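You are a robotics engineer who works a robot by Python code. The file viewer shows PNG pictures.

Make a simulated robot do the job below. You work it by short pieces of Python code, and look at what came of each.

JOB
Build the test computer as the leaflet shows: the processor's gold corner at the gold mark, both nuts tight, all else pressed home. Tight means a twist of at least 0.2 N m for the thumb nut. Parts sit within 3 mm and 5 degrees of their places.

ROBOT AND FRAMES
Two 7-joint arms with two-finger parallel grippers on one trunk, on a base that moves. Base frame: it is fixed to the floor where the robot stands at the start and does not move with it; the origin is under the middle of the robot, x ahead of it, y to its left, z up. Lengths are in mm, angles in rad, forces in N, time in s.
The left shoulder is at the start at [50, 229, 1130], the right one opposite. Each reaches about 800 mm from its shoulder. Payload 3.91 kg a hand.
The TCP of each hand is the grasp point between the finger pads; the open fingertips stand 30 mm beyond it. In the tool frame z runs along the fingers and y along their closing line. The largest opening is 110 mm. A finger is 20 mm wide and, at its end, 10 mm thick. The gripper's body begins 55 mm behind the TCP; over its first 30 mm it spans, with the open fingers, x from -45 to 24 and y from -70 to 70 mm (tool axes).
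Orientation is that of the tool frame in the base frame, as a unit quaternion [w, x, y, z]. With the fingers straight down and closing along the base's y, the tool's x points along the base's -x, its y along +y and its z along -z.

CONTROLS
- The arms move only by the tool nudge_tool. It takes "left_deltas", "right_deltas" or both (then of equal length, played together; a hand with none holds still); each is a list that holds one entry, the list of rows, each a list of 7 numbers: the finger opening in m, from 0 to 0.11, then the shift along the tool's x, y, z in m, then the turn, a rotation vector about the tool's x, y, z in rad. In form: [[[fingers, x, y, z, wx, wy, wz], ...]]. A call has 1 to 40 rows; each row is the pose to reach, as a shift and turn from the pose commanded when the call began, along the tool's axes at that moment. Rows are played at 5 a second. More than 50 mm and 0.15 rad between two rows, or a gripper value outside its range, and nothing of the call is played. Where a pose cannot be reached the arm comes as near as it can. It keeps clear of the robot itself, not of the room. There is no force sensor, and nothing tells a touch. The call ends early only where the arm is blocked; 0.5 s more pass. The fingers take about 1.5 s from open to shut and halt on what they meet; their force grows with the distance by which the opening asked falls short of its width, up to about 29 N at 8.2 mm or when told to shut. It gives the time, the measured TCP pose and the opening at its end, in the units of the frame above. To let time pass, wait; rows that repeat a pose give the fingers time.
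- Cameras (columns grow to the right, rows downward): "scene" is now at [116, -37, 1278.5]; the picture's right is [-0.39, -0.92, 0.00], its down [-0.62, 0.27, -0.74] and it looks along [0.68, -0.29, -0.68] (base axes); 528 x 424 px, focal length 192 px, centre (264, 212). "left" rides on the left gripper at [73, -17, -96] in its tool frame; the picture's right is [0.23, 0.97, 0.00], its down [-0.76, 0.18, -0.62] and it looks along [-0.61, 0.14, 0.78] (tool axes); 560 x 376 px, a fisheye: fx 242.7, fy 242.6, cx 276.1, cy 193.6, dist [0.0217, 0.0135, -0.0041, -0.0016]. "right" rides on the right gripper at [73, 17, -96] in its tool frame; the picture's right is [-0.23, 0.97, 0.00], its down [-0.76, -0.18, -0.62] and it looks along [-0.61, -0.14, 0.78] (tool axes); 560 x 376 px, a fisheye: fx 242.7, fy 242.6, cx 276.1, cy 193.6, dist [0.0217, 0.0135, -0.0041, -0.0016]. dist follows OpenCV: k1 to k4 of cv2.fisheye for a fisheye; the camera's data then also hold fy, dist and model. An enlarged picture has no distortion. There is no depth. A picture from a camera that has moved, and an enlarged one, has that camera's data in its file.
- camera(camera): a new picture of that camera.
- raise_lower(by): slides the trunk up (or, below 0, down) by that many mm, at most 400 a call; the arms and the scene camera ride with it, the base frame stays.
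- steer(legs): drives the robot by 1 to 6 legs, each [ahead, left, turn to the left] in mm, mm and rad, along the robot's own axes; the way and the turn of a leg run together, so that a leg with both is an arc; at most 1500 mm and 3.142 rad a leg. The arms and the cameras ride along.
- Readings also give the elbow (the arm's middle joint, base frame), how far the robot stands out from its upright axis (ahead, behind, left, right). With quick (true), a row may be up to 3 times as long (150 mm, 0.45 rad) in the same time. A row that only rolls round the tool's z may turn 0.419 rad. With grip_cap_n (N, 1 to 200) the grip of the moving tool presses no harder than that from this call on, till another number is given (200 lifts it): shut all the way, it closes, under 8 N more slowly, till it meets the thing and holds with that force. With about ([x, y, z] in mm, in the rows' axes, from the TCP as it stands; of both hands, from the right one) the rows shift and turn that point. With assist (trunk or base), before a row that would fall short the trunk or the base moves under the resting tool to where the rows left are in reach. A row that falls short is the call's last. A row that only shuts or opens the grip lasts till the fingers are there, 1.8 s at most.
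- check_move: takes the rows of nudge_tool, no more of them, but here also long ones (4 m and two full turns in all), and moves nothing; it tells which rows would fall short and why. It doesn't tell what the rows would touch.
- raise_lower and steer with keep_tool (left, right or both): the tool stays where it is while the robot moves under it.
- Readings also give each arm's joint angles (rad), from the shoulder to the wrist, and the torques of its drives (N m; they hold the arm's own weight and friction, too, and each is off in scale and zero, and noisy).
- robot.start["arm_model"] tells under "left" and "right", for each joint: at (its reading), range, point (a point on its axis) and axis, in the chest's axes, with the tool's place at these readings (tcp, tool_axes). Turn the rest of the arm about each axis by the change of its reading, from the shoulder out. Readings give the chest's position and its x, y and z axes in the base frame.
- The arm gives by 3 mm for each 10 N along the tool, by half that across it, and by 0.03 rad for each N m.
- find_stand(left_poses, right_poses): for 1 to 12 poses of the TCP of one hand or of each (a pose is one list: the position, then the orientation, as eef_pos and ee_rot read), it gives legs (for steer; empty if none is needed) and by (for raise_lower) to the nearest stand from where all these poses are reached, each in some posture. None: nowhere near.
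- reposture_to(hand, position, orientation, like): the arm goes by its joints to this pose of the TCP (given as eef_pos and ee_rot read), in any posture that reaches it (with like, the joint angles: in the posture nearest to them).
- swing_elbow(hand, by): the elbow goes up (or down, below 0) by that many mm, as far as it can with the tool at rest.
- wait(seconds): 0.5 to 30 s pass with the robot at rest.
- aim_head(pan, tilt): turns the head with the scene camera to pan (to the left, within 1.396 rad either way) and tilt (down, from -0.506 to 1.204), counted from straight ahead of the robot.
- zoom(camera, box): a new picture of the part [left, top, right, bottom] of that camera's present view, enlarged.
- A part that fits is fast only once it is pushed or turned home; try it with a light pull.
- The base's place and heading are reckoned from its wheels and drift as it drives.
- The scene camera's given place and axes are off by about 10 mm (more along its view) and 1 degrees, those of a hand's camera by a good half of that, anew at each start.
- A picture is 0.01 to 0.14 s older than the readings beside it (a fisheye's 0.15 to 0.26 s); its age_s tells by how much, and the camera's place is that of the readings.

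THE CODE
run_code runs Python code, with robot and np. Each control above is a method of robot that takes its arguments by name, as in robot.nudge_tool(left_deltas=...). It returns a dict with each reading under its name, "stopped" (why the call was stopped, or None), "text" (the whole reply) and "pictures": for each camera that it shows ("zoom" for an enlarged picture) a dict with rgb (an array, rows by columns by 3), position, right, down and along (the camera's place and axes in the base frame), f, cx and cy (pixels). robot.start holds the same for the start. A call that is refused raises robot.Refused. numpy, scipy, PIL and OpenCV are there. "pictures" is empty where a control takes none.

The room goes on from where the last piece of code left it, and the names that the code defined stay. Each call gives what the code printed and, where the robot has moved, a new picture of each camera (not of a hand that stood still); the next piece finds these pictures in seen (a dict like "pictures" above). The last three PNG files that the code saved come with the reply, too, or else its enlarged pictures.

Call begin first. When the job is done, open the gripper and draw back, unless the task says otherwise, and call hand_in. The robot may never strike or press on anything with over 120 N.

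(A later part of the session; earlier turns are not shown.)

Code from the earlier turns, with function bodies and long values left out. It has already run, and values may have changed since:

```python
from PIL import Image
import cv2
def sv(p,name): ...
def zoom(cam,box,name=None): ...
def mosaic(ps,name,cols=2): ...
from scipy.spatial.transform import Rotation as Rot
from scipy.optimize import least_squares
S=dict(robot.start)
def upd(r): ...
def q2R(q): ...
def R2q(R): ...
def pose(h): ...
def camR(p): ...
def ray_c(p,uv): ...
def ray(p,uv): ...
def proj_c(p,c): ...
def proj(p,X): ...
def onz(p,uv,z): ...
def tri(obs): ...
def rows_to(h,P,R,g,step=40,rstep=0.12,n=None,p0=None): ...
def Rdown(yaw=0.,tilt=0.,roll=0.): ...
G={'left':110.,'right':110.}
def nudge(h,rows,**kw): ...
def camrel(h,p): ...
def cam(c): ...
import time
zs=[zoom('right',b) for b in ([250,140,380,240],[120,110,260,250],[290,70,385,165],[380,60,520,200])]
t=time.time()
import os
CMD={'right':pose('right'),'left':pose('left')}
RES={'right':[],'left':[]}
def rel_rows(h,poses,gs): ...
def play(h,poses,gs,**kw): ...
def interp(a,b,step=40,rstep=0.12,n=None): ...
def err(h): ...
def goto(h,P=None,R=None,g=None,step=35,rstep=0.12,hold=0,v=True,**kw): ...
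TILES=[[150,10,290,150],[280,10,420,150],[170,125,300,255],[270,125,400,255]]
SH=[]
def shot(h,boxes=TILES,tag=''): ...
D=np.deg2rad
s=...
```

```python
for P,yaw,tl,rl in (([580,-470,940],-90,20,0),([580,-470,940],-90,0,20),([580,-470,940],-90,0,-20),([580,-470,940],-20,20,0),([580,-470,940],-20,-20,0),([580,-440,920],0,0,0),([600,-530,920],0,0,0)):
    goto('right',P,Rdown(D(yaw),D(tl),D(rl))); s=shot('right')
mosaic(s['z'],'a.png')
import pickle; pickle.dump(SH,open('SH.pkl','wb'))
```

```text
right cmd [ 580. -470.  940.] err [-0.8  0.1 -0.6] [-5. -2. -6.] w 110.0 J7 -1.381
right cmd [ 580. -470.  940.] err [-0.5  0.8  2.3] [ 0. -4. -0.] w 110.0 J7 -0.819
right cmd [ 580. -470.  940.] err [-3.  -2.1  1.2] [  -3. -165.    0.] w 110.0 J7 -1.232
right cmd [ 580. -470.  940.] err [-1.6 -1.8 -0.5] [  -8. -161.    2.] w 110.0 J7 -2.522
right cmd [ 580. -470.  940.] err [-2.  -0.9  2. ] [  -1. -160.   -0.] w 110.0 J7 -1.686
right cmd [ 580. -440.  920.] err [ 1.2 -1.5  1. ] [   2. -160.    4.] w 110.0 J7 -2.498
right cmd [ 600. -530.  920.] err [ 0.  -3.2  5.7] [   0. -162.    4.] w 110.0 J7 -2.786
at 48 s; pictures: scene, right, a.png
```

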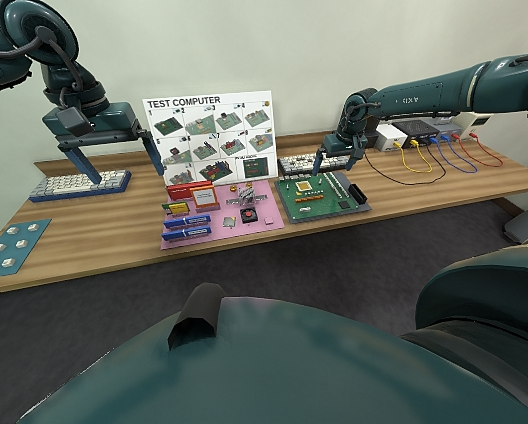

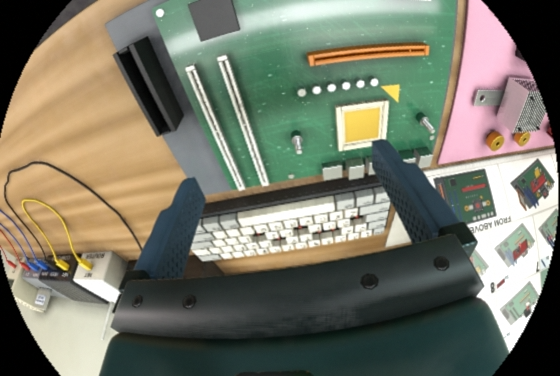

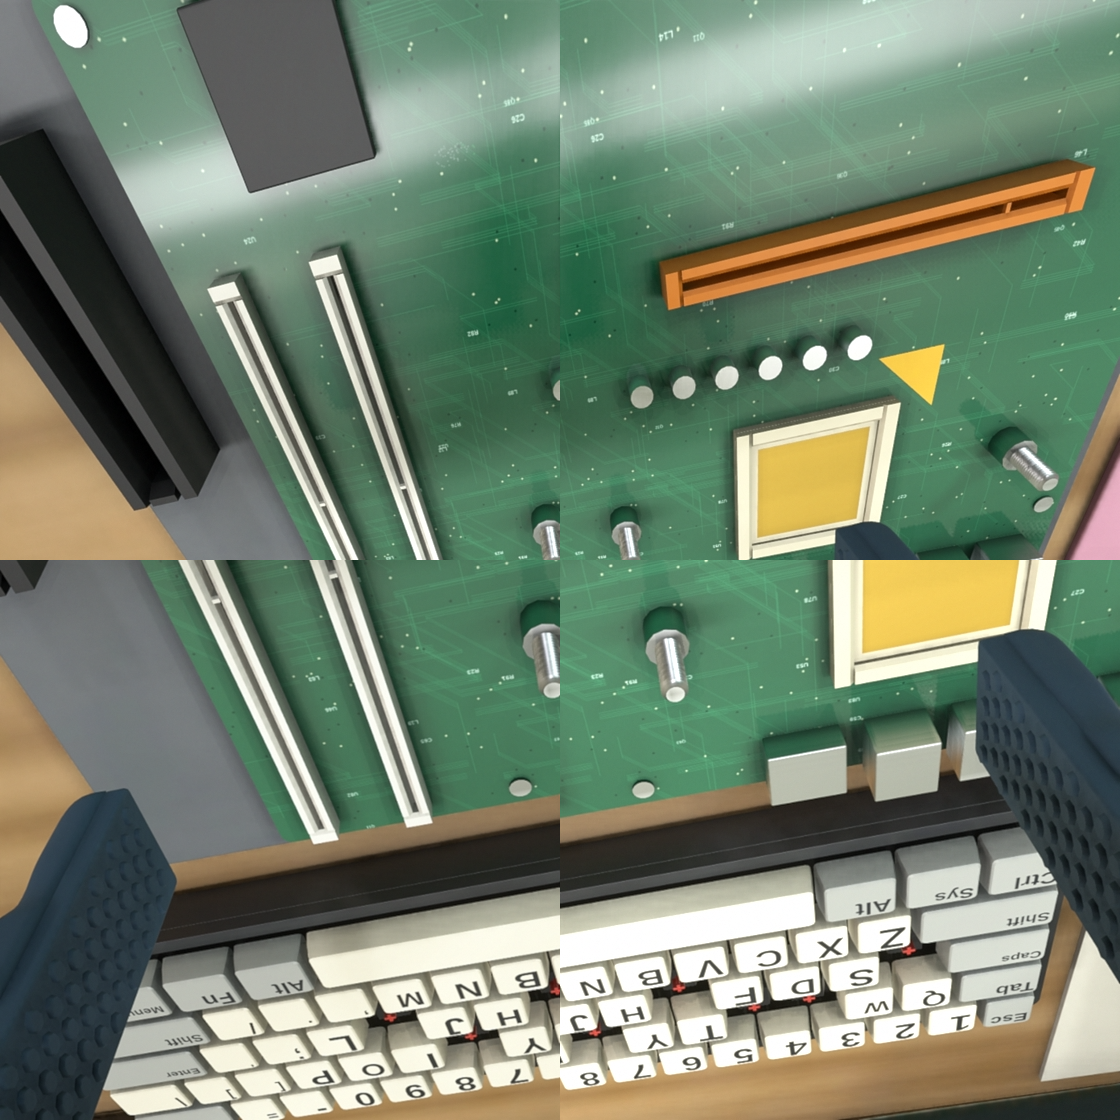

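```python
CMD['right']=pose('right')
ps=interp(CMD['right'],(np.array([580,-470,940.]),Rdown(D(-90))))
r=robot.check_move(right_deltas=[[[float(x) for x in row] for row in rel_rows('right',ps,[110]*len(ps))]]); print(r)
ps=interp(CMD['right'],(np.array([580,-470,940.]),Rdown(D(-90),0,D(-40))))
r=robot.check_move(right_deltas=[[[float(x) for x in row] for row in rel_rows('right',ps,[110]*len(ps))]]); print(r)
print(S['last']['text'])
for s in SH: print(s['q'])
```

```text
{'stopped': None, 'text': 'every row is in reach', 'every row is in reach': '', 'pictures': {}}
{'stopped': None, 'text': 'right hand would fall short: row 6, 7, 8, 9, 10, 11, 12, 13, 14, 15 (row 6: joint 1, 2 at its end (1 is at the shoulder); short by 5.0 mm and 0.122 rad; no clear posture reaches the last pose from here; it does with the base 100.0 mm ahead and 0.0 to the left; it does with the tool turned by [0.279, -0.367, -0.244] rad about the base axes; with assist the robot looks for a place from which the rows are in reach)', 'right hand would fall short': 'row 6, 7, 8, 9, 10, 11, 12, 13, 14, 15 (row 6: joint 1, 2 at its end (1 is at the shoulder); short by 5.0 mm and 0.122 rad; no clear posture reaches the last pose from here; it does with the base 100.0 mm ahead and 0.0 to the left; it does with the tool turned by [0.279, -0.367, -0.244] rad about the base axes; with assist the robot looks for a place from which the rows are in reach)', 'pictures': {}}
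t: 47.4
left_eef_pos: [519.5, 2.1, 1065.1]
left_ee_rot: [0.001, -0.002, 1.0, 0.0]
left_gripper_width: 109.9
left_joint angles: [1.803, 0.653, -1.506, 1.606, -1.375, 1.768, -2.161]
left_joint torques: [19.64, -0.83, 6.31, -1.14, -0.04, -0.01, 0.06]
left_elbow: [338.9, 233.1, 1192.0]
right_eef_pos: [600.0, -533.2, 925.7]
right_ee_rot: [0.081, -0.002, 0.997, 0.0]
right_gripper_width: 110.0
right_joint angles: [-1.08, 2.358, 0.682, 1.368, -1.154, 1.007, -2.786]
right_joint torques: [20.22, 2.26, 3.76, -1.48, -0.1, -0.17, 0.05]
right_elbow: [299.4, -606.0, 1222.8]
right joints allow a turn about the tool's z of: [5.934, -0.175]
trunk travel left (down, up): [-350.0, 153.0]
robot x, y, heading: [41.0, -164.6, 0.001]
stands out: [594.0, 295.0, 465.0, 510.0]
chest position: [38.7, -168.3, 1131.0]
chest axes: [[1.0, 0.0029, 0.0], [-0.0029, 1.0, 0.0], [0.0, 0.0, 1.0]]
head pan, tilt: [-0.248, 0.848]
[-1.002  2.457  0.649  1.487 -1.042  1.127 -2.667]
[-0.974  2.48   0.606  1.496 -1.014  1.107 -1.885]
[-0.967  2.494  0.579  1.496 -0.991  1.091 -1.11 ]
[-0.965  2.494  0.581  1.496 -0.995  1.091 -0.319]
[-0.972  2.491  0.588  1.492 -0.995  1.093  0.464]
[-0.997  2.503  0.609  1.443 -0.988  1.112  1.23 ]
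[-1.033  2.519  0.632  1.388 -0.984  1.126  1.991]
[-1.075  2.496  0.625  1.3   -0.976  1.131  1.901]
[-1.162  2.553  0.806  1.299 -1.073  1.189  0.483]
[-1.117  2.351  0.752  1.302 -1.115  1.216 -1.267]
[-1.134  2.347  0.782  1.314 -0.778  1.131 -1.382]
[-0.88   2.417  0.508  1.71  -1.347  0.733 -0.822]
[-1.152  2.564  0.742  1.192 -0.93   1.375 -1.23 ]
[-1.159  2.512  0.763  1.189 -0.862  1.347 -2.52 ]
[-0.867  2.417  0.506  1.833 -1.738  0.749 -1.686]
[-1.052  2.478  0.688  1.555 -1.213  0.948 -2.494]
[-1.08   2.358  0.682  1.368 -1.154  1.007 -2.784]
at 48 s; pictures: scene
```

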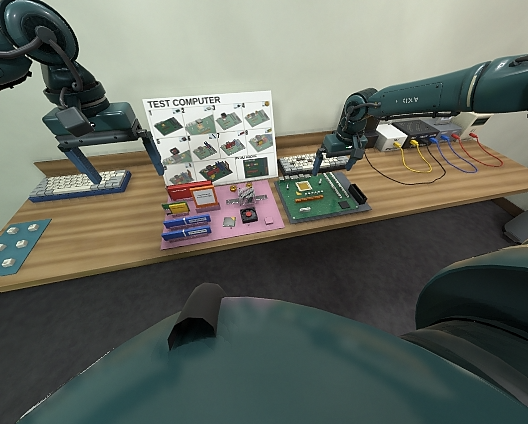

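```python
AM=robot.start['arm_model']
def fk(h,q,chest=None,full=False):
    m=AM[h]; R=np.eye(3); t=np.zeros(3); pts=[];axs=[]
    for i in range(7):
        a=np.array(m['axis'][i]); a=a/np.linalg.norm(a); p=np.array(m['point'][i])
        pts.append(R@p+t); axs.append(R@a)
        Ri=Rot.from_rotvec(a*(q[i]-m['at'][i])).as_matrix()
        t=R@(p-Ri@p)+t; R=R@Ri
    P=R@np.array(m['tcp'])+t; Rt=R@np.array(m['tool_axes']).T
    if chest is None: chest=(np.array(S['chest position']),np.array(S['chest axes']))
    c,A=chest; A=A.T
    if full: return A@P+c,A@Rt,np.array(pts)@A.T+c,np.array(axs)@A.T
    return A@P+c,A@Rt
CH=(np.mean([s['chest'][0] for s in SH],0),np.mean([s['chest'][1] for s in SH],0)); print(CH)
for s in SH:
    P,R=fk('right',s['q'],CH); print((P-s['meas'][0]).round(1),(Rot.from_matrix(R@s['meas'][1].T).as_rotvec()*1000).round(0),'| cmd',(P-s['cmd'][0]).round(1),(Rot.from_matrix(R@s['cmd'][1].T).as_rotvec()*1000).round(0))
def ik(h,P,R,q0,chest=None,wm=0.02):
    lo,hi=np.array(AM[h]['range']).T; mid=(lo+hi)/2
    def f(q):
        p,r=fk(h,q,chest); return np.r_[(p-P)/10,Rot.from_matrix(r@R.T).as_rotvec()*30,wm*(((q-mid)/(hi-lo)*2)**3)[:6]]
    o=least_squares(f,np.clip(q0,lo+1e-3,hi-1e-3),bounds=(lo,hi)); q=o.x
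    return q,np.linalg.norm(o.fun[:6]),np.minimum(q-lo,hi-q)[:6].min()
rng=np.random.default_rng(0); lo,hi=np.array(AM['right']['range']).T
sol=[]
for i in range(25):
    q,e,m=ik('right',np.array([580,-400,860.]),Rdown(D(-150)),rng.uniform(lo,hi),CH,0.2)
    if e<0.05 and not any(np.abs(q-s).max()<0.3 for s in sol): sol.append(q); print(q,round(m,2),fk('right',q,CH,True)[2][3])
```

```text
(array([  39.306, -167.847, 1129.971]), array([[ 1.   ,  0.003,  0.   ],
       [-0.003,  1.   ,  0.   ],
       [ 0.   ,  0.   ,  1.   ]]))
[-0.1  0.6  0.7] [-1. -0.  1.] | cmd [ 0.2 -1.1  0.5] [ 1. -0.  3.]
[-0.2  1.6  1.2] [-1. -2.  3.] | cmd [-0.9 -0.3  2.8] [-7. -2.  2.]
[-0.8 -0.1 -0.8] [-1.  2.  2.] | cmd [-1.6 -0.5  0.2] [-7.  2.  2.]
[-0.2 -0.1  0.8] [-1. -1.  0.] | cmd [-0.6 -0.5  1.6] [-9. -2. -1.]
[-0.6  0.1 -0.7] [-2.  2.  1.] | cmd [-0.2 -0.   0.5] [-4. -0. -1.]
[1.1 0.2 1.6] [ 0. -0.  0.] | cmd [-0.9 -0.9  1.7] [-4. -1. -2.]
[-0.2  0.4 -0.6] [-1.  2. -0.] | cmd [-0.9 -0.9 -0.9] [-5.  0.  3.]
[-0.4 -0.6  0.5] [-1. -2. -2.] | cmd [-0.1 -0.7 -0.2] [-5. -3.  1.]
[-1.2  0.1  0.7] [3. 4. 1.] | cmd [-1.1 -0.8  0.9] [-1. -4.  1.]
[-0.4 -0.4  0.1] [-0. -1. -2.] | cmd [-0.7 -0.1  1.3] [-2. -2. -3.]
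[ 0.  -0.   1.6] [-1. -2.  1.] | cmd [-0.7 -0.1  0. ] [-6. -3. -5.]
[-0.4 -0.5 -3.3] [ 3.  1. -2.] | cmd [-0.8  0.3 -0.7] [ 1. -1. -2.]
[ 0.6  1.5 -0.9] [ 1. -3. -1.] | cmd [-2.4 -0.7  0.4] [  -3. -166.   -0.]
[-0.1  0.1  1.1] [ 1. -0. -0.] | cmd [-2.6 -0.6  1. ] [  -5. -161.   -1.]
[-0.8 -0.2 -0. ] [ 1.  1. -2.] | cmd [-2.4 -0.3  0.7] [  -1. -159.   -0.]
[-0.4  0.4 -0.3] [-1. -0. -1.] | cmd [ 0.8 -1.5  0.8] [   1. -162.    3.]
[-0.2  0.8 -0.2] [ 1. -2. -2.] | cmd [-0.1 -2.2  5.6] [   0. -164.    2.]
[ 1.96  -0.401  2.563  1.377 -2.218 -0.911  2.063] 0.0 [ 363.916 -284.845 1224.426]
[ 1.96  -0.401  2.563  1.377  0.923  0.91  -1.079] 0.0 [ 363.89  -284.839 1224.492]
[ 1.43   0.685 -1.605  1.377  1.487 -1.429 -2.962] 0.58 [ 340.6   -576.613 1093.933]
[ 1.488  0.682 -1.698  1.377 -1.6    1.383  0.182] 0.62 [ 342.635 -575.859 1106.619]
[ 0.844 -0.382  0.544  1.377  2.436  1.964 -0.968] 0.02 [ 318.909 -290.029  949.162]
[ 0.809 -0.321  0.446  1.377 -0.596 -2.007  2.236] 0.0 [ 317.049 -306.378  938.24 ]
at 48 s; pictures: none, as the robot has not moved
```

```python
def fl(rows): return [[[float(x) for x in row] for row in rows]]
def play(h,poses,gs,check=True,**kw):
    r=None
    for i in range(0,len(poses),40):
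        ps=poses[i:i+40]; rows=rel_rows(h,ps,gs[i:i+40])
        if check:
            c=robot.check_move(**{h+'_deltas':fl(rows)})
            if 'every row is in reach' not in c['text']: raise RuntimeError(c['text'])
        r=nudge(h,rows,**kw)
        CMD[h]=(np.array(ps[-1][0],float),ps[-1][1]); G[h]=gs[i:i+40][-1]
        extra=[k for k in r if k not in KNOWN]
        if extra: print('EXTRA',{k:r[k] for k in extra})
        if r['stopped'] or any('short' in k for k in extra): print(r['text']); raise RuntimeError('stopped')
    RES[h].append((CMD[h],pose(h),np.array(S[h+'_joint angles']),np.array(S[h+'_joint torques'])))
    return r
KNOWN=set(S['last'].keys())|set(robot.start.keys())|{"left joints allow a turn about the tool's z of"}
goto('right',[560,-500,1060],Rdown(D(-60)))
goto('right',[400,-480,1080],Rdown(D(-90)))
q,e,m=ik('right',CMD['right'][0],CMD['right'][1],[1.5,0.7,-1.7,2.0,-1.6,1.4,-1],CH,0.2); print(q,e,m,fk('right',q,CH,True)[2][3])
try:
    r=upd(robot.reposture_to(hand='right',position=[400,-480,1080],orientation=R2q(Rdown(D(-90))),like=[float(x) for x in q])); print(r['text'])
except robot.Refused as ex: print('refused',ex)
```

```text
right cmd [ 560. -500. 1060.] err [ 3.4  2.7 -1.6] [-4.  5. -6.] w 110.0 J7 -1.728
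right cmd [ 400. -480. 1080.] err [-0.1  3.9 -0.1] [ 0.  0. -3.] w 110.0 J7 -0.902
[ 2.128  1.242 -1.724  2.053 -1.234  1.817 -0.729] 0.001241755678406741 0.18974167399667619 [ 193.276 -683.361 1190.275]
t: 56.4
left_eef_pos: [519.6, 1.9, 1065.0]
left_ee_rot: [0.001, -0.001, 1.0, 0.0]
left_gripper_width: 109.9
left_joint angles: [1.803, 0.653, -1.506, 1.606, -1.377, 1.768, -2.161]
left_joint torques: [19.36, 0.3, 6.65, -0.79, -0.04, -0.03, -0.09]
left_elbow: [338.8, 232.4, 1193.7]
right_eef_pos: [399.6, -479.1, 1081.4]
right_ee_rot: [0.002, 0.708, 0.706, 0.001]
right_gripper_width: 110.0
right_joint angles: [2.014, 1.244, -1.593, 2.056, -1.257, 1.85, -0.709]
right_joint torques: [12.19, -2.84, 4.5, -0.81, -0.07, -0.01, 0.08]
right_elbow: [198.1, -684.7, 1182.0]
trunk travel left (down, up): [-350.0, 153.0]
robot x, y, heading: [41.0, -164.6, 0.001]
stands out: [529.0, 295.0, 465.0, 579.0]
chest position: [39.5, -168.5, 1131.7]
chest axes: [[1.0, 0.0029, -0.0002], [-0.0029, 1.0, 0.0], [0.0002, 0.0, 1.0]]
head pan, tilt: [-0.248, 0.848]
at 56 s; pictures: scene, right
```

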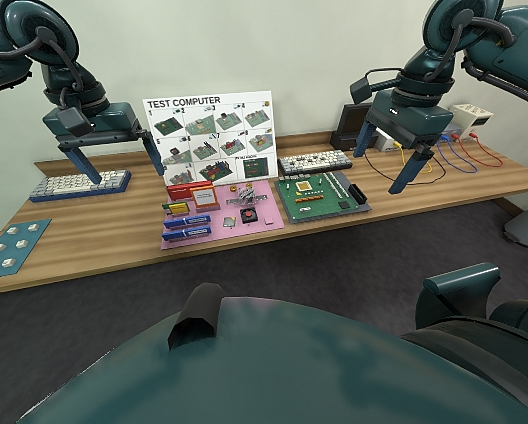

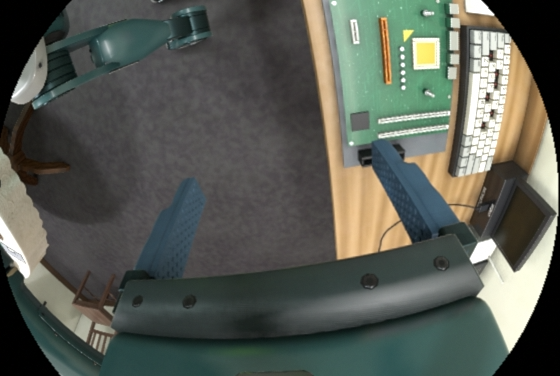

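```python
CMD['right']=(np.array([400,-480,1080.]),Rdown(D(-90))); RES['right']=[]
def nrm(R):
    u,_,v=np.linalg.svd(R); return u@v
HE0={'right':(np.array([73,17,-96.]),nrm(np.array([[-0.2262,0.9741,0],[-0.7622,-0.177,-0.6227],[-0.6067,-0.1409,0.7825]]).T)),
     'left':(np.array([73,-17,-96.]),nrm(np.array([[0.2262,0.9741,0],[-0.7622,0.177,-0.6227],[-0.6067,0.1409,0.7825]]).T))}
def mul(a,b): return (a[0]+a[1]@b[0],a[1]@b[1])
def inv(a): return (-a[1].T@a[0],a[1].T)
def pert(T,x): return (T[0]+x[:3],Rot.from_rotvec(x[3:6]/1000).as_matrix()@T[1])
def diff(a,b): return np.r_[a[0]-b[0],Rot.from_matrix(a[1]@b[1].T).as_rotvec()*1000]
def tcp_est(s):
    f=fk(s['h'],s['q'],CH); m=s['meas']; return pert(m,0.5*diff(f,m))
def ortho(s,T,z,x0,x1,y0,y1,res=0.25,M=None):
    # picture: up = +x, right = -y
    xs=x1-(np.arange(int(round((x1-x0)/res)))+.5)*res; ys=y1-(np.arange(int(round((y1-y0)/res)))+.5)*res
    X=np.stack(np.broadcast_arrays(xs[:,None],ys[None,:],z),-1).astype(float)
    if M is not None: X=X@M[1].T+M[0]
    c=(X-T[0])@T[1]; out=np.zeros(X.shape[:2]+(3,),np.uint8); best=np.zeros(X.shape[:2])
    for p in s['z']:
        uv=proj_c(p,c.reshape(-1,3)).reshape(X.shape[:2]+(2,)); H,W=p['rgb'].shape[:2]
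        m=np.minimum(np.minimum(uv[...,0],W-uv[...,0]),np.minimum(uv[...,1],H-uv[...,1])); m[c[...,2]<=0]=-1
        sc=np.where(m>1.5,p['f']+m*0.2,0); k=sc>best
        im=cv2.remap(np.asarray(p['rgb']).astype(np.uint8),(uv[...,0]-OFF).astype(np.float32),(uv[...,1]-OFF).astype(np.float32),cv2.INTER_CUBIC)
        out[k]=im[k]; best[k]=sc[k]
    return out,best>0
OFF=0.5
def hp(im,mask):
    g=cv2.cvtColor(im,cv2.COLOR_RGB2GRAY).astype(np.float32); m=mask.astype(np.float32)
    b=cv2.GaussianBlur(g*m,(0,0),5)/(cv2.GaussianBlur(m,(0,0),5)+1e-3)
    return cv2.GaussianBlur((g-b)*m,(0,0),0.8)
def green(im):
    i=cv2.medianBlur(im,9).astype(int); return (i[...,1]-i[...,0]>14)&(i[...,1]-i[...,2]>6)&(i[...,1]>70)
for s in SH: s['T']=mul(tcp_est(s),HE0['right'])
ZB=820.; REG=(480,700,-620,-340)
mosaic([cv2.resize(ortho(SH[i],SH[i]['T'],ZB,*REG,0.5)[0],None,fx=1,fy=1) for i in (0,2,4,6,8,15)],'a.png',3)
```

```text
at 56 s; pictures: a.png
```

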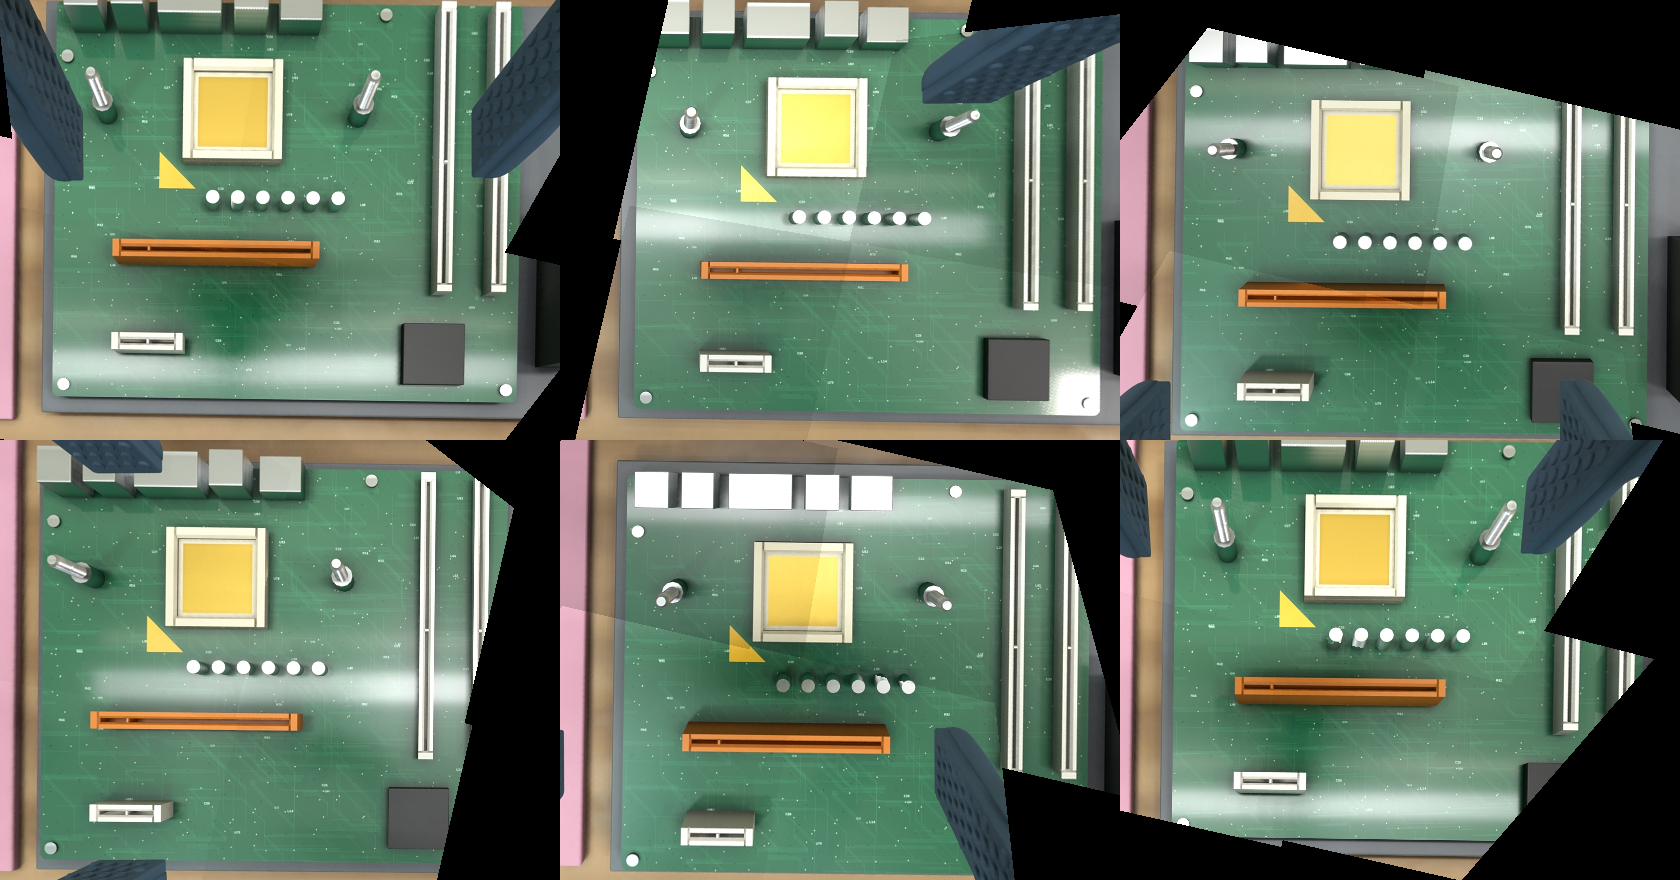

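```python
from scipy.spatial import cKDTree
from scipy import ndimage as ndi
def dots(s,T,z,reg=(470,710,-630,-335),res=0.2,thr=9):
    im,m=ortho(s,T,z,*reg,res); h=hp(im,m)
    ok=ndi.binary_erosion(green(im)&m,iterations=6)
    g=cv2.GaussianBlur(h,(0,0),1.2)
    gxx=cv2.Sobel(g,cv2.CV_32F,2,0,ksize=3)/4; gyy=cv2.Sobel(g,cv2.CV_32F,0,2,ksize=3)/4; gxy=cv2.Sobel(g,cv2.CV_32F,1,1,ksize=3)/4
    l=-(gxx+gyy)/2-np.sqrt(((gxx-gyy)/2)**2+gxy**2)
    mx=(g==ndi.maximum_filter(g,7))&(g>thr)&ok&(l>0.9)
    r,c=np.nonzero(mx); 
    dr=(g[r-1,c]-g[r+1,c])/(2*(g[r-1,c]-2*g[r,c]+g[r+1,c])); dc=(g[r,c-1]-g[r,c+1])/(2*(g[r,c-1]-2*g[r,c]+g[r,c+1]))
    X=np.stack([reg[1]-(r+dr+.5)*res,reg[3]-(c+dc+.5)*res,np.full(len(r),z)],1)
    d=(X-T[0])@T[1]; return d/np.linalg.norm(d,axis=1)[:,None]
def hit(T,d,z):
    w=d@T[1].T; return (T[0]+w*((z-T[0][2])/w[:,2])[:,None])[:,:2]
def match2(A,B,rng_=25,tol=0.5):
    # A -> B; vote on shift (and scale), then grow a homography
    best=(0,None); c=A.mean(0)
    for sc in (0.94,0.96,0.98,1,1.02,1.04,1.06):
      for an in (-.02,0,.02):
        A2=(A-c)@(sc*np.array([[np.cos(an),np.sin(an)],[-np.sin(an),np.cos(an)]]))+c
        dd=(B[None]-A2[:,None]).reshape(-1,2); dd=dd[(np.abs(dd)<rng_).all(1)]
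        Hh,e0,e1=np.histogram2d(dd[:,0],dd[:,1],bins=int(rng_*4),range=[[-rng_,rng_]]*2); Hh=ndi.gaussian_filter(Hh,1.0)
        k=np.unravel_index(Hh.argmax(),Hh.shape)
        if Hh.max()>best[0]: best=(Hh.max(),A2+np.array([e0[k[0]]+.25,e1[k[1]]+.25]))
    A2=best[1]; tr=cKDTree(B)
    for t in (1.2,1.2,1.0,1.0,0.8,0.8,tol):
        d,j=tr.query(A2); k=d<t
        if k.sum()<10: return None
        Hm,inl=cv2.findHomography(A[k]-c,B[j[k]]-c,cv2.RANSAC,0.4)
        if Hm is None: return None
        A2=cv2.perspectiveTransform((A-c)[None],Hm)[0]+c
    d,j=tr.query(A2); k=d<tol*0.8
    return np.nonzero(k)[0],j[k]
for s in SH: s['d']=dots(s,s['T'],ZB); s['xy']=hit(s['T'],s['d'],ZB)
print([len(s['d']) for s in SH])
PAIRS=[]
for i in range(len(SH)):
    for j in (0,2,6,8):
        if i!=j:
            m=match2(SH[i]['xy'],SH[j]['xy'])
            if m is not None and len(m[0])>50: PAIRS.append((i,j,m))
print([(i,j,len(m[0])) for i,j,m in PAIRS])
```

```text
[284, 274, 265, 280, 272, 278, 278, 288, 261, 207, 261, 246, 258, 257, 215, 241, 232]
[(0, 2, 240), (0, 6, 250), (0, 8, 232), (1, 0, 257), (1, 2, 239), (1, 6, 246), (1, 8, 228), (2, 0, 240), (2, 6, 241), (2, 8, 223), (3, 0, 254), (3, 2, 240), (3, 6, 247), (3, 8, 234), (4, 0, 246), (4, 2, 242), (4, 6, 241), (4, 8, 232), (5, 0, 252), (5, 2, 239), (5, 6, 249), (5, 8, 229), (6, 0, 250), (6, 2, 241), (6, 8, 240), (7, 0, 259), (7, 2, 244), (7, 6, 262), (7, 8, 236), (8, 0, 232), (8, 2, 223), (8, 6, 240), (9, 0, 190), (9, 2, 172), (9, 6, 182), (9, 8, 168), (10, 0, 241), (10, 2, 229), (10, 6, 245), (10, 8, 229), (11, 0, 226), (11, 2, 213), (11, 6, 219), (11, 8, 199), (12, 0, 230), (12, 2, 243), (12, 6, 234), (12, 8, 220), (13, 0, 242), (13, 2, 225), (13, 6, 238), (13, 8, 217), (14, 0, 201), (14, 2, 186), (14, 6, 194), (14, 8,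 181), (15, 0, 231), (15, 2, 219), (15, 6, 224), (15, 8, 210), (16, 0, 214), (16, 2, 190), (16, 6, 205), (16, 8, 187)]
at 56 s; pictures: none, as the robot has not moved
```

```python
n=len(SH); TE=[tcp_est(s) for s in SH]
def unpack(x):
    he=pert(HE0['right'],x[:6]); zb=x[6]
    Ts=[mul(pert(TE[i],x[7+6*i:13+6*i]),he) for i in range(n)]
    return he,zb,Ts
def fres(x):
    he,zb,Ts=unpack(x); XY=[hit(Ts[i],SH[i]['d'],zb) for i in range(n)]
    r=[((XY[i][a]-XY[j][b])/0.15).ravel() for i,j,(a,b) in PAIRS]
    r.append(x[:6]/np.array([8,8,8,15,15,15])); r.append((x[7:].reshape(n,6)/np.array([.6,.6,.6,1.5,1.5,1.5])).ravel())
    return np.concatenate(r)
x0=np.zeros(7+6*n); x0[6]=ZB
t=time.time(); o=least_squares(fres,x0,max_nfev=12); print(time.time()-t)
he,zb,Ts=unpack(o.x); print('he',o.x[:6],'zb',zb,'rms',np.sqrt(np.mean(o.fun[:-6*n-6]**2))*.15)
print(o.x[7:].reshape(n,6).round(1))
C=np.linalg.inv(o.jac.T@o.jac); print(np.sqrt(np.diag(C))[:7])
```

```text
3.328833818435669
he [ 5.179 -3.123  2.561 -3.357  5.074  4.055] zb 822.5679455910139 rms 0.025268167270490843
[[ 0.4  0.1 -0.1 -0.8  0.2  1.1]
 [ 0.3 -0.1 -0.9 -0.  -0.5 -1.2]
 [ 0.7  0.1  0.3  0.4 -0.9 -0.4]
 [ 0.2  0.  -0.6 -0.3 -0.1 -0.1]
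 [ 0.  -0.1 -0.4  0.3  0.1 -1. ]
 [ 0.7  0.3 -0.   0.8  0.1  0.1]
 [ 0.5 -0.3  0.6  0.5 -1.1 -2.2]
 [-0.7  0.4  0.4  0.2  0.7  0. ]
 [-0.7 -0.5  0.  -0.2  1.2  1.6]
 [-0.3  1.1 -0.6  0.1 -0.3  0.8]
 [-0.1  0.   0.1 -0.3  0.2  0.9]
 [ 0.2 -0.2 -0.1  0.6 -0.4  0.8]
 [-0.3 -0.   0.4  1.   0.6 -0.1]
 [ 0.1 -0.8 -0.3  0.1 -0.3  0. ]
 [-0.  -0.8  0.4  0.3  0.4 -0.5]
 [-0.1 -0.7  0.4 -0.1  0.5  0.4]
 [-0.7  1.5  0.3  0.7  0.3 -0.1]]
[0.432 0.216 0.893 0.368 0.368 1.83  1.052]
at 56 s; pictures: none, as the robot has not moved
```

```python
HE={'right':he,'left':HE0['left']}; ZB=zb
for s,T in zip(SH,Ts): s['T']=T; s['xy']=hit(T,s['d'],ZB)
allp=np.concatenate([s['xy'] for s in SH]); tr=cKDTree(allp); used=np.zeros(len(allp),bool); MAP=[]
for i in range(len(allp)):
    if used[i]: continue
    k=[j for j in tr.query_ball_point(allp[i],0.2) if not used[j]]; used[k]=True
    if len(k)>=4: MAP.append(np.median(allp[k],0))
MAP=np.array(MAP); print(len(MAP))
BS=list(SH)
def sweep(shots,cx,cy,hx,hy,zs,res=0.2):
    out=[]
    for z in zs:
        ims=[]
        for s in shots:
            im,m=ortho(s,s['T'],z,cx-hx,cx+hx,cy-hy,cy+hy,res)
            if m.all():
                g=cv2.GaussianBlur(im.astype(np.float32),(0,0),1); g=np.stack([cv2.Sobel(g,-1,1,0),cv2.Sobel(g,-1,0,1)]); g=g/(np.sqrt((g**2).mean())+1e-6); ims.append(g)
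        out.append((np.median(ims,0)**2).mean() if len(ims)>1 else 0)
    out=np.array(out); return zs[out.argmax()],out
def med(shots,z,reg,res=0.2,M=None):
    ims=[ortho(s,s['T'],z,*reg,res,M) for s in shots]
    A=np.stack([np.where(m[...,None],i,np.nan) for i,m in ims]).astype(np.float32)
    import warnings
    with warnings.catch_warnings():
        warnings.simplefilter('ignore'); return np.nan_to_num(np.nanmedian(A,0)).astype(np.uint8)
def grid(im,reg,res,step=10,lab=True):
    im=im.copy(); x0,x1,y0,y1=reg
    for x in np.arange(np.ceil(x0/step)*step,x1,step):
        r=int(round((x1-x)/res-.5)); cv2.line(im,(0,r),(8,r),(255,0,0),1)
        if lab: cv2.putText(im,'%g'%x,(9,r+4),0,0.38,(255,0,0),1,cv2.LINE_AA)
        for y in np.arange(np.ceil(y0/step)*step,y1,step):
            c=int(round((y1-y)/res-.5)); cv2.drawMarker(im,(c,r),(255,0,0),cv2.MARKER_CROSS,5,1)
    for y in np.arange(np.ceil(y0/step)*step,y1,step):
        c=int(round((y1-y)/res-.5)); cv2.line(im,(c,0),(c,8),(255,0,0),1)
        if lab: cv2.putText(im,'%g'%y,(c-16,20),0,0.38,(255,0,0),1,cv2.LINE_AA)
    return im
def save(im,name): Image.fromarray(im).save(name)
reg=(470,700,-660,-350); save(grid(med(BS[:9],ZB,reg,0.25),reg,0.25,20),'a.png')
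```

```text
310
at 56 s; pictures: a.png
```

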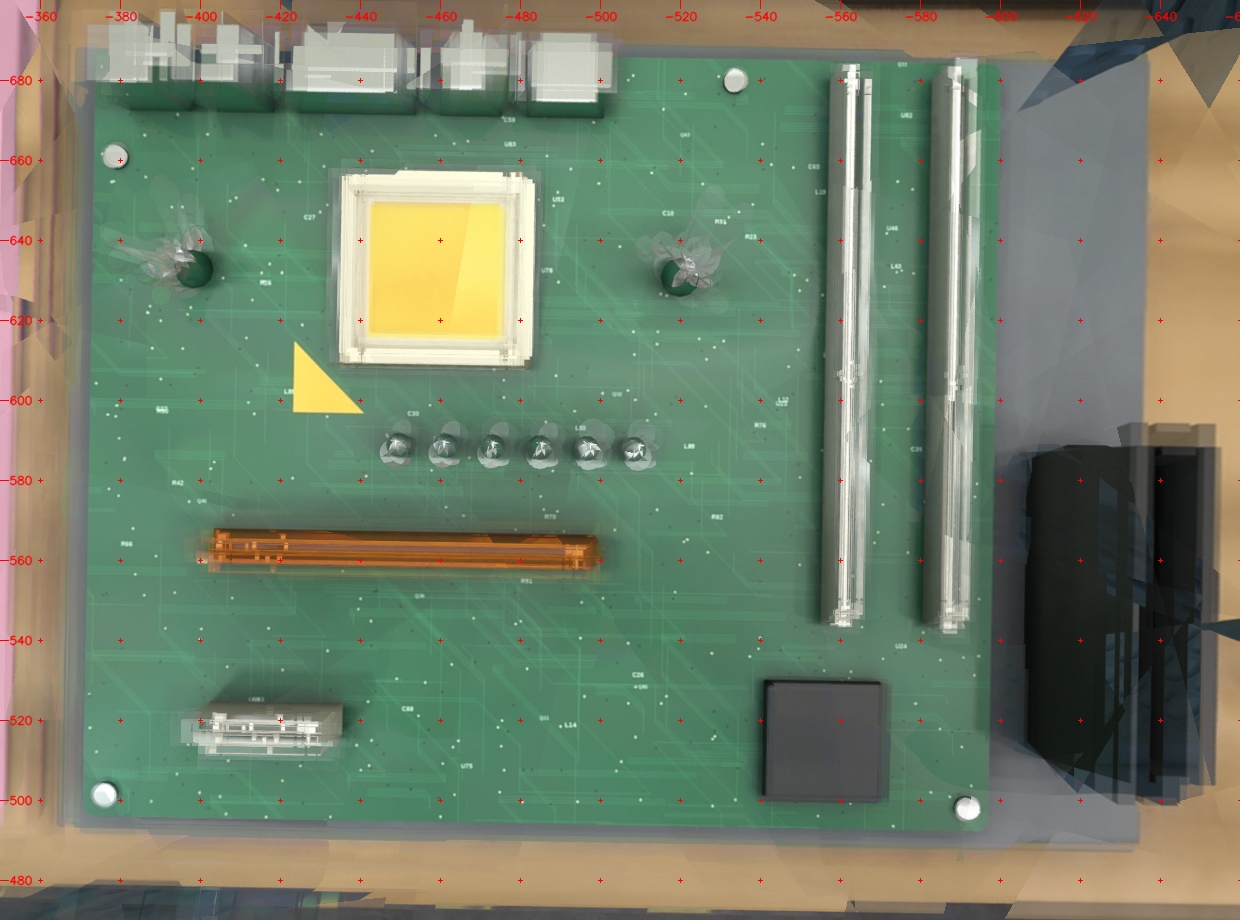

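```python
for nm,cx,cy,hx,hy,zs in (('sock rim',655,-437,4,4,np.arange(0,9,.25)),('sock rim',610,-482,4,4,np.arange(0,9,.25)),('sock floor',617,-444,3,3,np.arange(0,9,.25)),
    ('pcie',563,-406,7,6,np.arange(4,16,.25)),('pcie',562,-494,7,6,np.arange(4,16,.25)),('x1',519,-418,7,18,np.arange(4,16,.25)),
    ('ram1',548,-558,6,6,np.arange(3,16,.25)),('ram1',676,-560,6,6,np.arange(3,16,.25)),('ram2',548,-584,6,6,np.arange(3,16,.25)),
    ('cap',588,-461,5,5,np.arange(3,16,.25)),('dock',510,-617,8,12,np.arange(5,40,.5)),('dock',585,-617,8,12,np.arange(5,40,.5)),
    ('studL',633,-398,3.5,3.5,np.arange(16,40,.5)),('studR',631,-520,3.5,3.5,np.arange(16,40,.5)),('shL',633,-398,6,6,np.arange(5,18,.5)),('shR',631,-520,6,6,np.arange(5,18,.5))):
    z,o_=sweep(BS,cx,cy,hx,hy,ZB+zs); print(nm,round(z-ZB,2),round(o_.max(),2),round(np.median(o_),2))
```

```text
sock rim 5.25 0.91 0.09
sock rim 5.25 0.96 0.13
sock floor 3.0 0.9 0.3
pcie 10.75 0.76 0.08
pcie 10.5 0.82 0.08
x1 10.5 0.86 0.09
ram1 6.5 0.92 0.05
ram1 6.75 0.85 0.06
ram2 6.75 0.93 0.06
cap 7.75 0.92 0.03
dock 19.0 0.88 0.23
dock 19.0 0.7 0.17
studL 26.0 0.79 0.05
studR 26.0 0.86 0.07
shL 9.0 0.35 0.03
shR 9.0 0.44 0.05
at 56 s; pictures: none, as the robot has not moved
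```

```python
def view(shots,z,reg,res,step=5,M=None): return grid(med(shots,z,reg,res,M),reg,res,step)
mosaic([view(BS,ZB+5.25,(604,660,-488,-432),0.1),view(BS,ZB+3,(604,660,-488,-432),0.1),view(BS,ZB+26,(619,647,-412,-384),0.05),view(BS,ZB+26,(617,645,-534,-506),0.05)],'a.png')
mosaic([view(BS,ZB+10.6,(550,575,-508,-392),0.1),view(BS,ZB+10.6,(506,531,-508,-392),0.1)],'b.png',1)
mosaic([view(BS,ZB+6.7,(535,690,-595,-550),0.15),view(BS,ZB+19,(490,600,-640,-595),0.15)],'c.png',2)
```

```text
at 56 s; pictures: a.png, b.png, c.png
```

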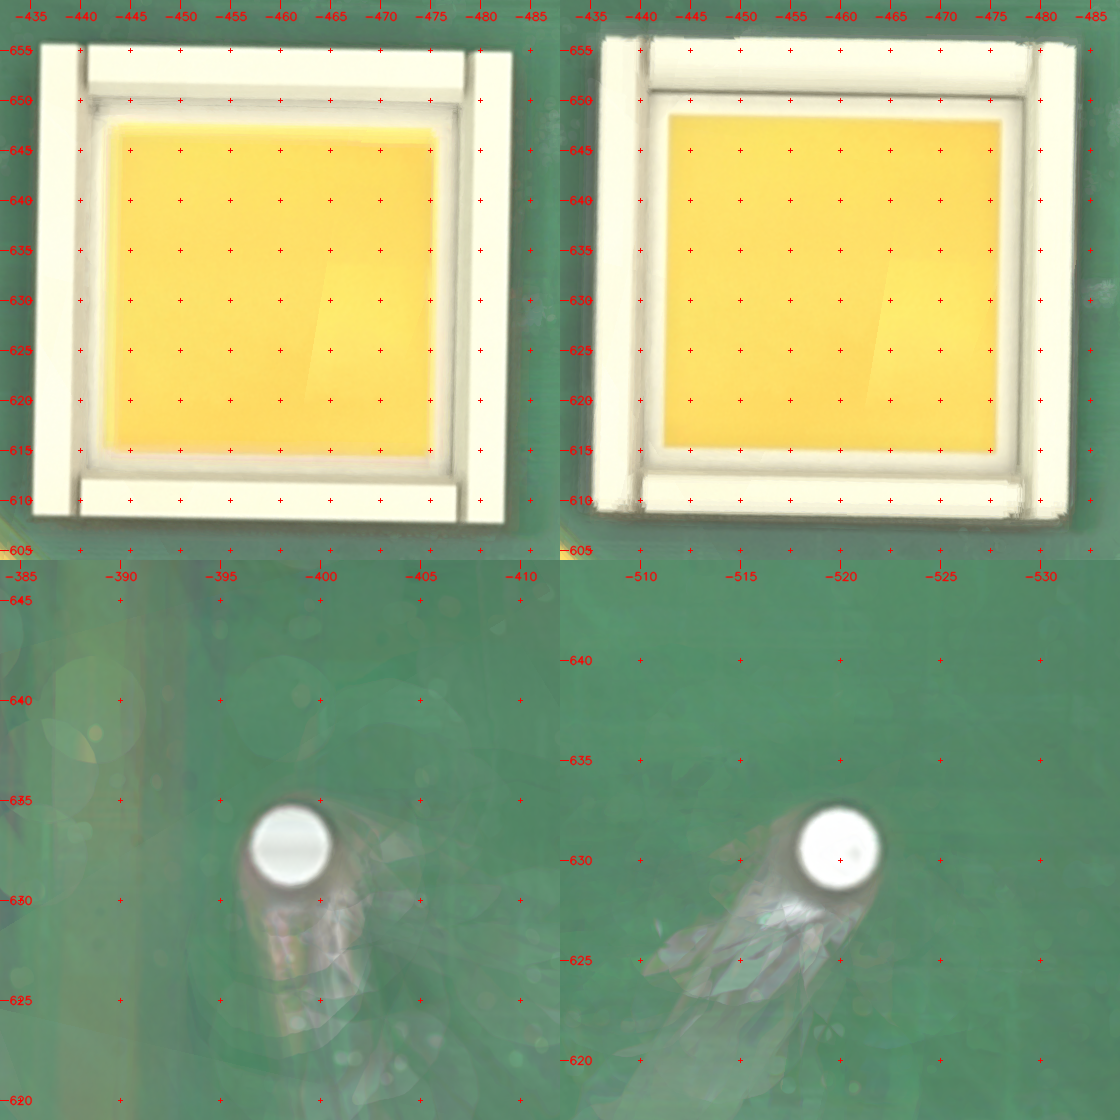

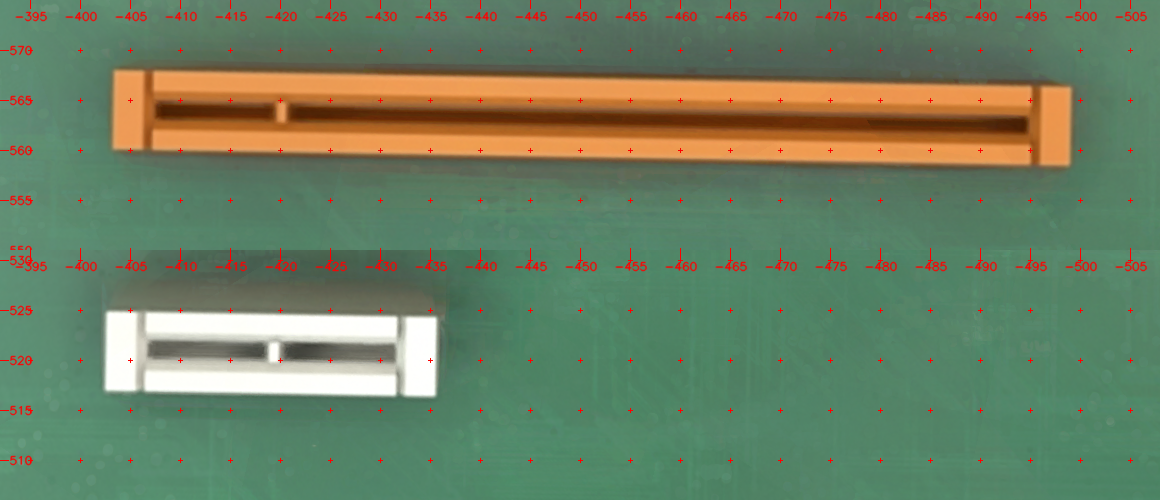

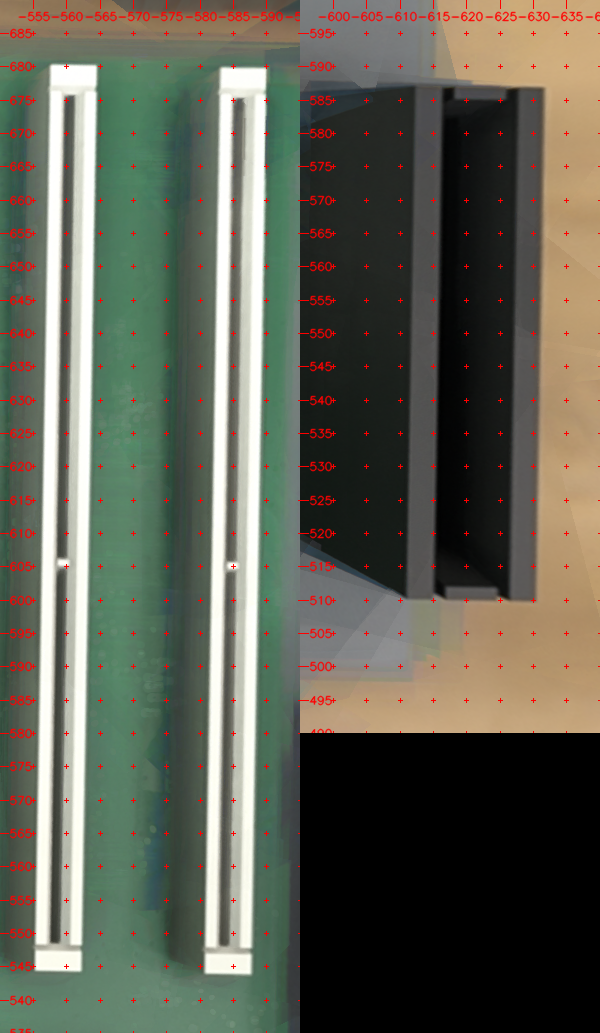

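```python
TH=D(-0.98)
B=dict(sock=np.array([631.67,-459.2,ZB+3]),studL=np.array([632.75,-398.5,ZB+26]),studR=np.array([630.65,-519.95,ZB+26]),
       pcie=np.array([563.2,-451.15,ZB+10.6]),x1=np.array([520.65,-419.1,ZB+10.6]),ram1=np.array([612.2,-559.9,ZB+6.7]),ram2=np.array([611.8,-585.4,ZB+6.7]),dock=np.array([548.5,-621.3,ZB+19]))
CMD['left']=pose('left')
goto('left',[450,180,1080],Rdown(0))
MS=[]
def mshot(h='right',boxes=TILES,tag=''):
    s=shot(h,boxes,tag); s['T']=mul(tcp_est(s),HE[h]); return s
goto('right',[540,-330,1000],Rdown(D(-45)))
goto('right',[560,-290,960],Rdown(D(0))); MS.append(mshot())
goto('right',[560,-220,960],Rdown(D(0))); MS.append(mshot())
goto('right',[540,-200,1000],Rdown(D(0)))
goto('right',[540,-80,1000],Rdown(D(0))); MS.append(mshot())
mosaic(MS[1]['z'],'a.png'); mosaic(MS[2]['z'],'b.png'); print(S['last']['text'])
```

```text
left cmd [ 450.  180. 1080.] err [0.4 1.9 0.6] [-2. -4.  2.] w 109.9 J7 -2.47
right cmd [ 540. -330. 1000.] err [ 1.2  0.2 -2.9] [-2.  5. -0.] w 110.0 J7 -1.41
right cmd [ 560. -290.  960.] err [0.1 0.2 0.1] [2. 2. 2.] w 110.0 J7 -2.183
right cmd [ 560. -220.  960.] err [0.5 1.1 0.2] [ 0.  0. -2.] w 110.0 J7 -2.098
right cmd [ 540. -200. 1000.] err [ 1.9  1.5 -0.2] [-0. -2. -0.] w 110.0 J7 -2.026
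right cmd [ 540.  -80. 1000.] err [ 0.9  2.7 -1.6] [ 0.  2. -0.] w 110.0 J7 -2.023
t: 66.0
left_eef_pos: [450.3, 181.6, 1080.8]
left_ee_rot: [0.001, -0.001, 1.0, 0.0]
left_gripper_width: 109.9
left_joint angles: [1.817, 1.187, -1.428, 1.822, -1.382, 1.906, -2.468]
left_joint torques: [13.32, -1.57, 6.03, -0.53, 0.04, -0.12, 0.0]
left_elbow: [221.1, 338.3, 1167.6]
right_eef_pos: [540.9, -77.3, 998.4]
right_ee_rot: [-0.001, 0.0, 1.0, 0.0]
right_gripper_width: 110.0
right_joint angles: [1.717, -0.119, -1.611, 0.997, -1.415, 1.604, -2.023]
right_joint torques: [22.08, 0.87, 3.81, 0.06, -0.1, -0.11, 0.03]
right_elbow: [393.2, -337.7, 1175.9]
right joints allow a turn about the tool's z of: [5.061, -0.873]
trunk travel left (down, up): [-350.0, 153.0]
robot x, y, heading: [41.0, -164.6, 0.001]
stands out: [548.0, 295.0, 573.0, 295.0]
chest position: [39.1, -169.6, 1133.1]
chest axes: [[1.0, 0.0029, -0.0001], [-0.0029, 1.0, 0.0002], [0.0001, -0.0002, 1.0]]
head pan, tilt: [-0.248, 0.848]
at 66 s; pictures: scene, right, left, a.png, b.png
```

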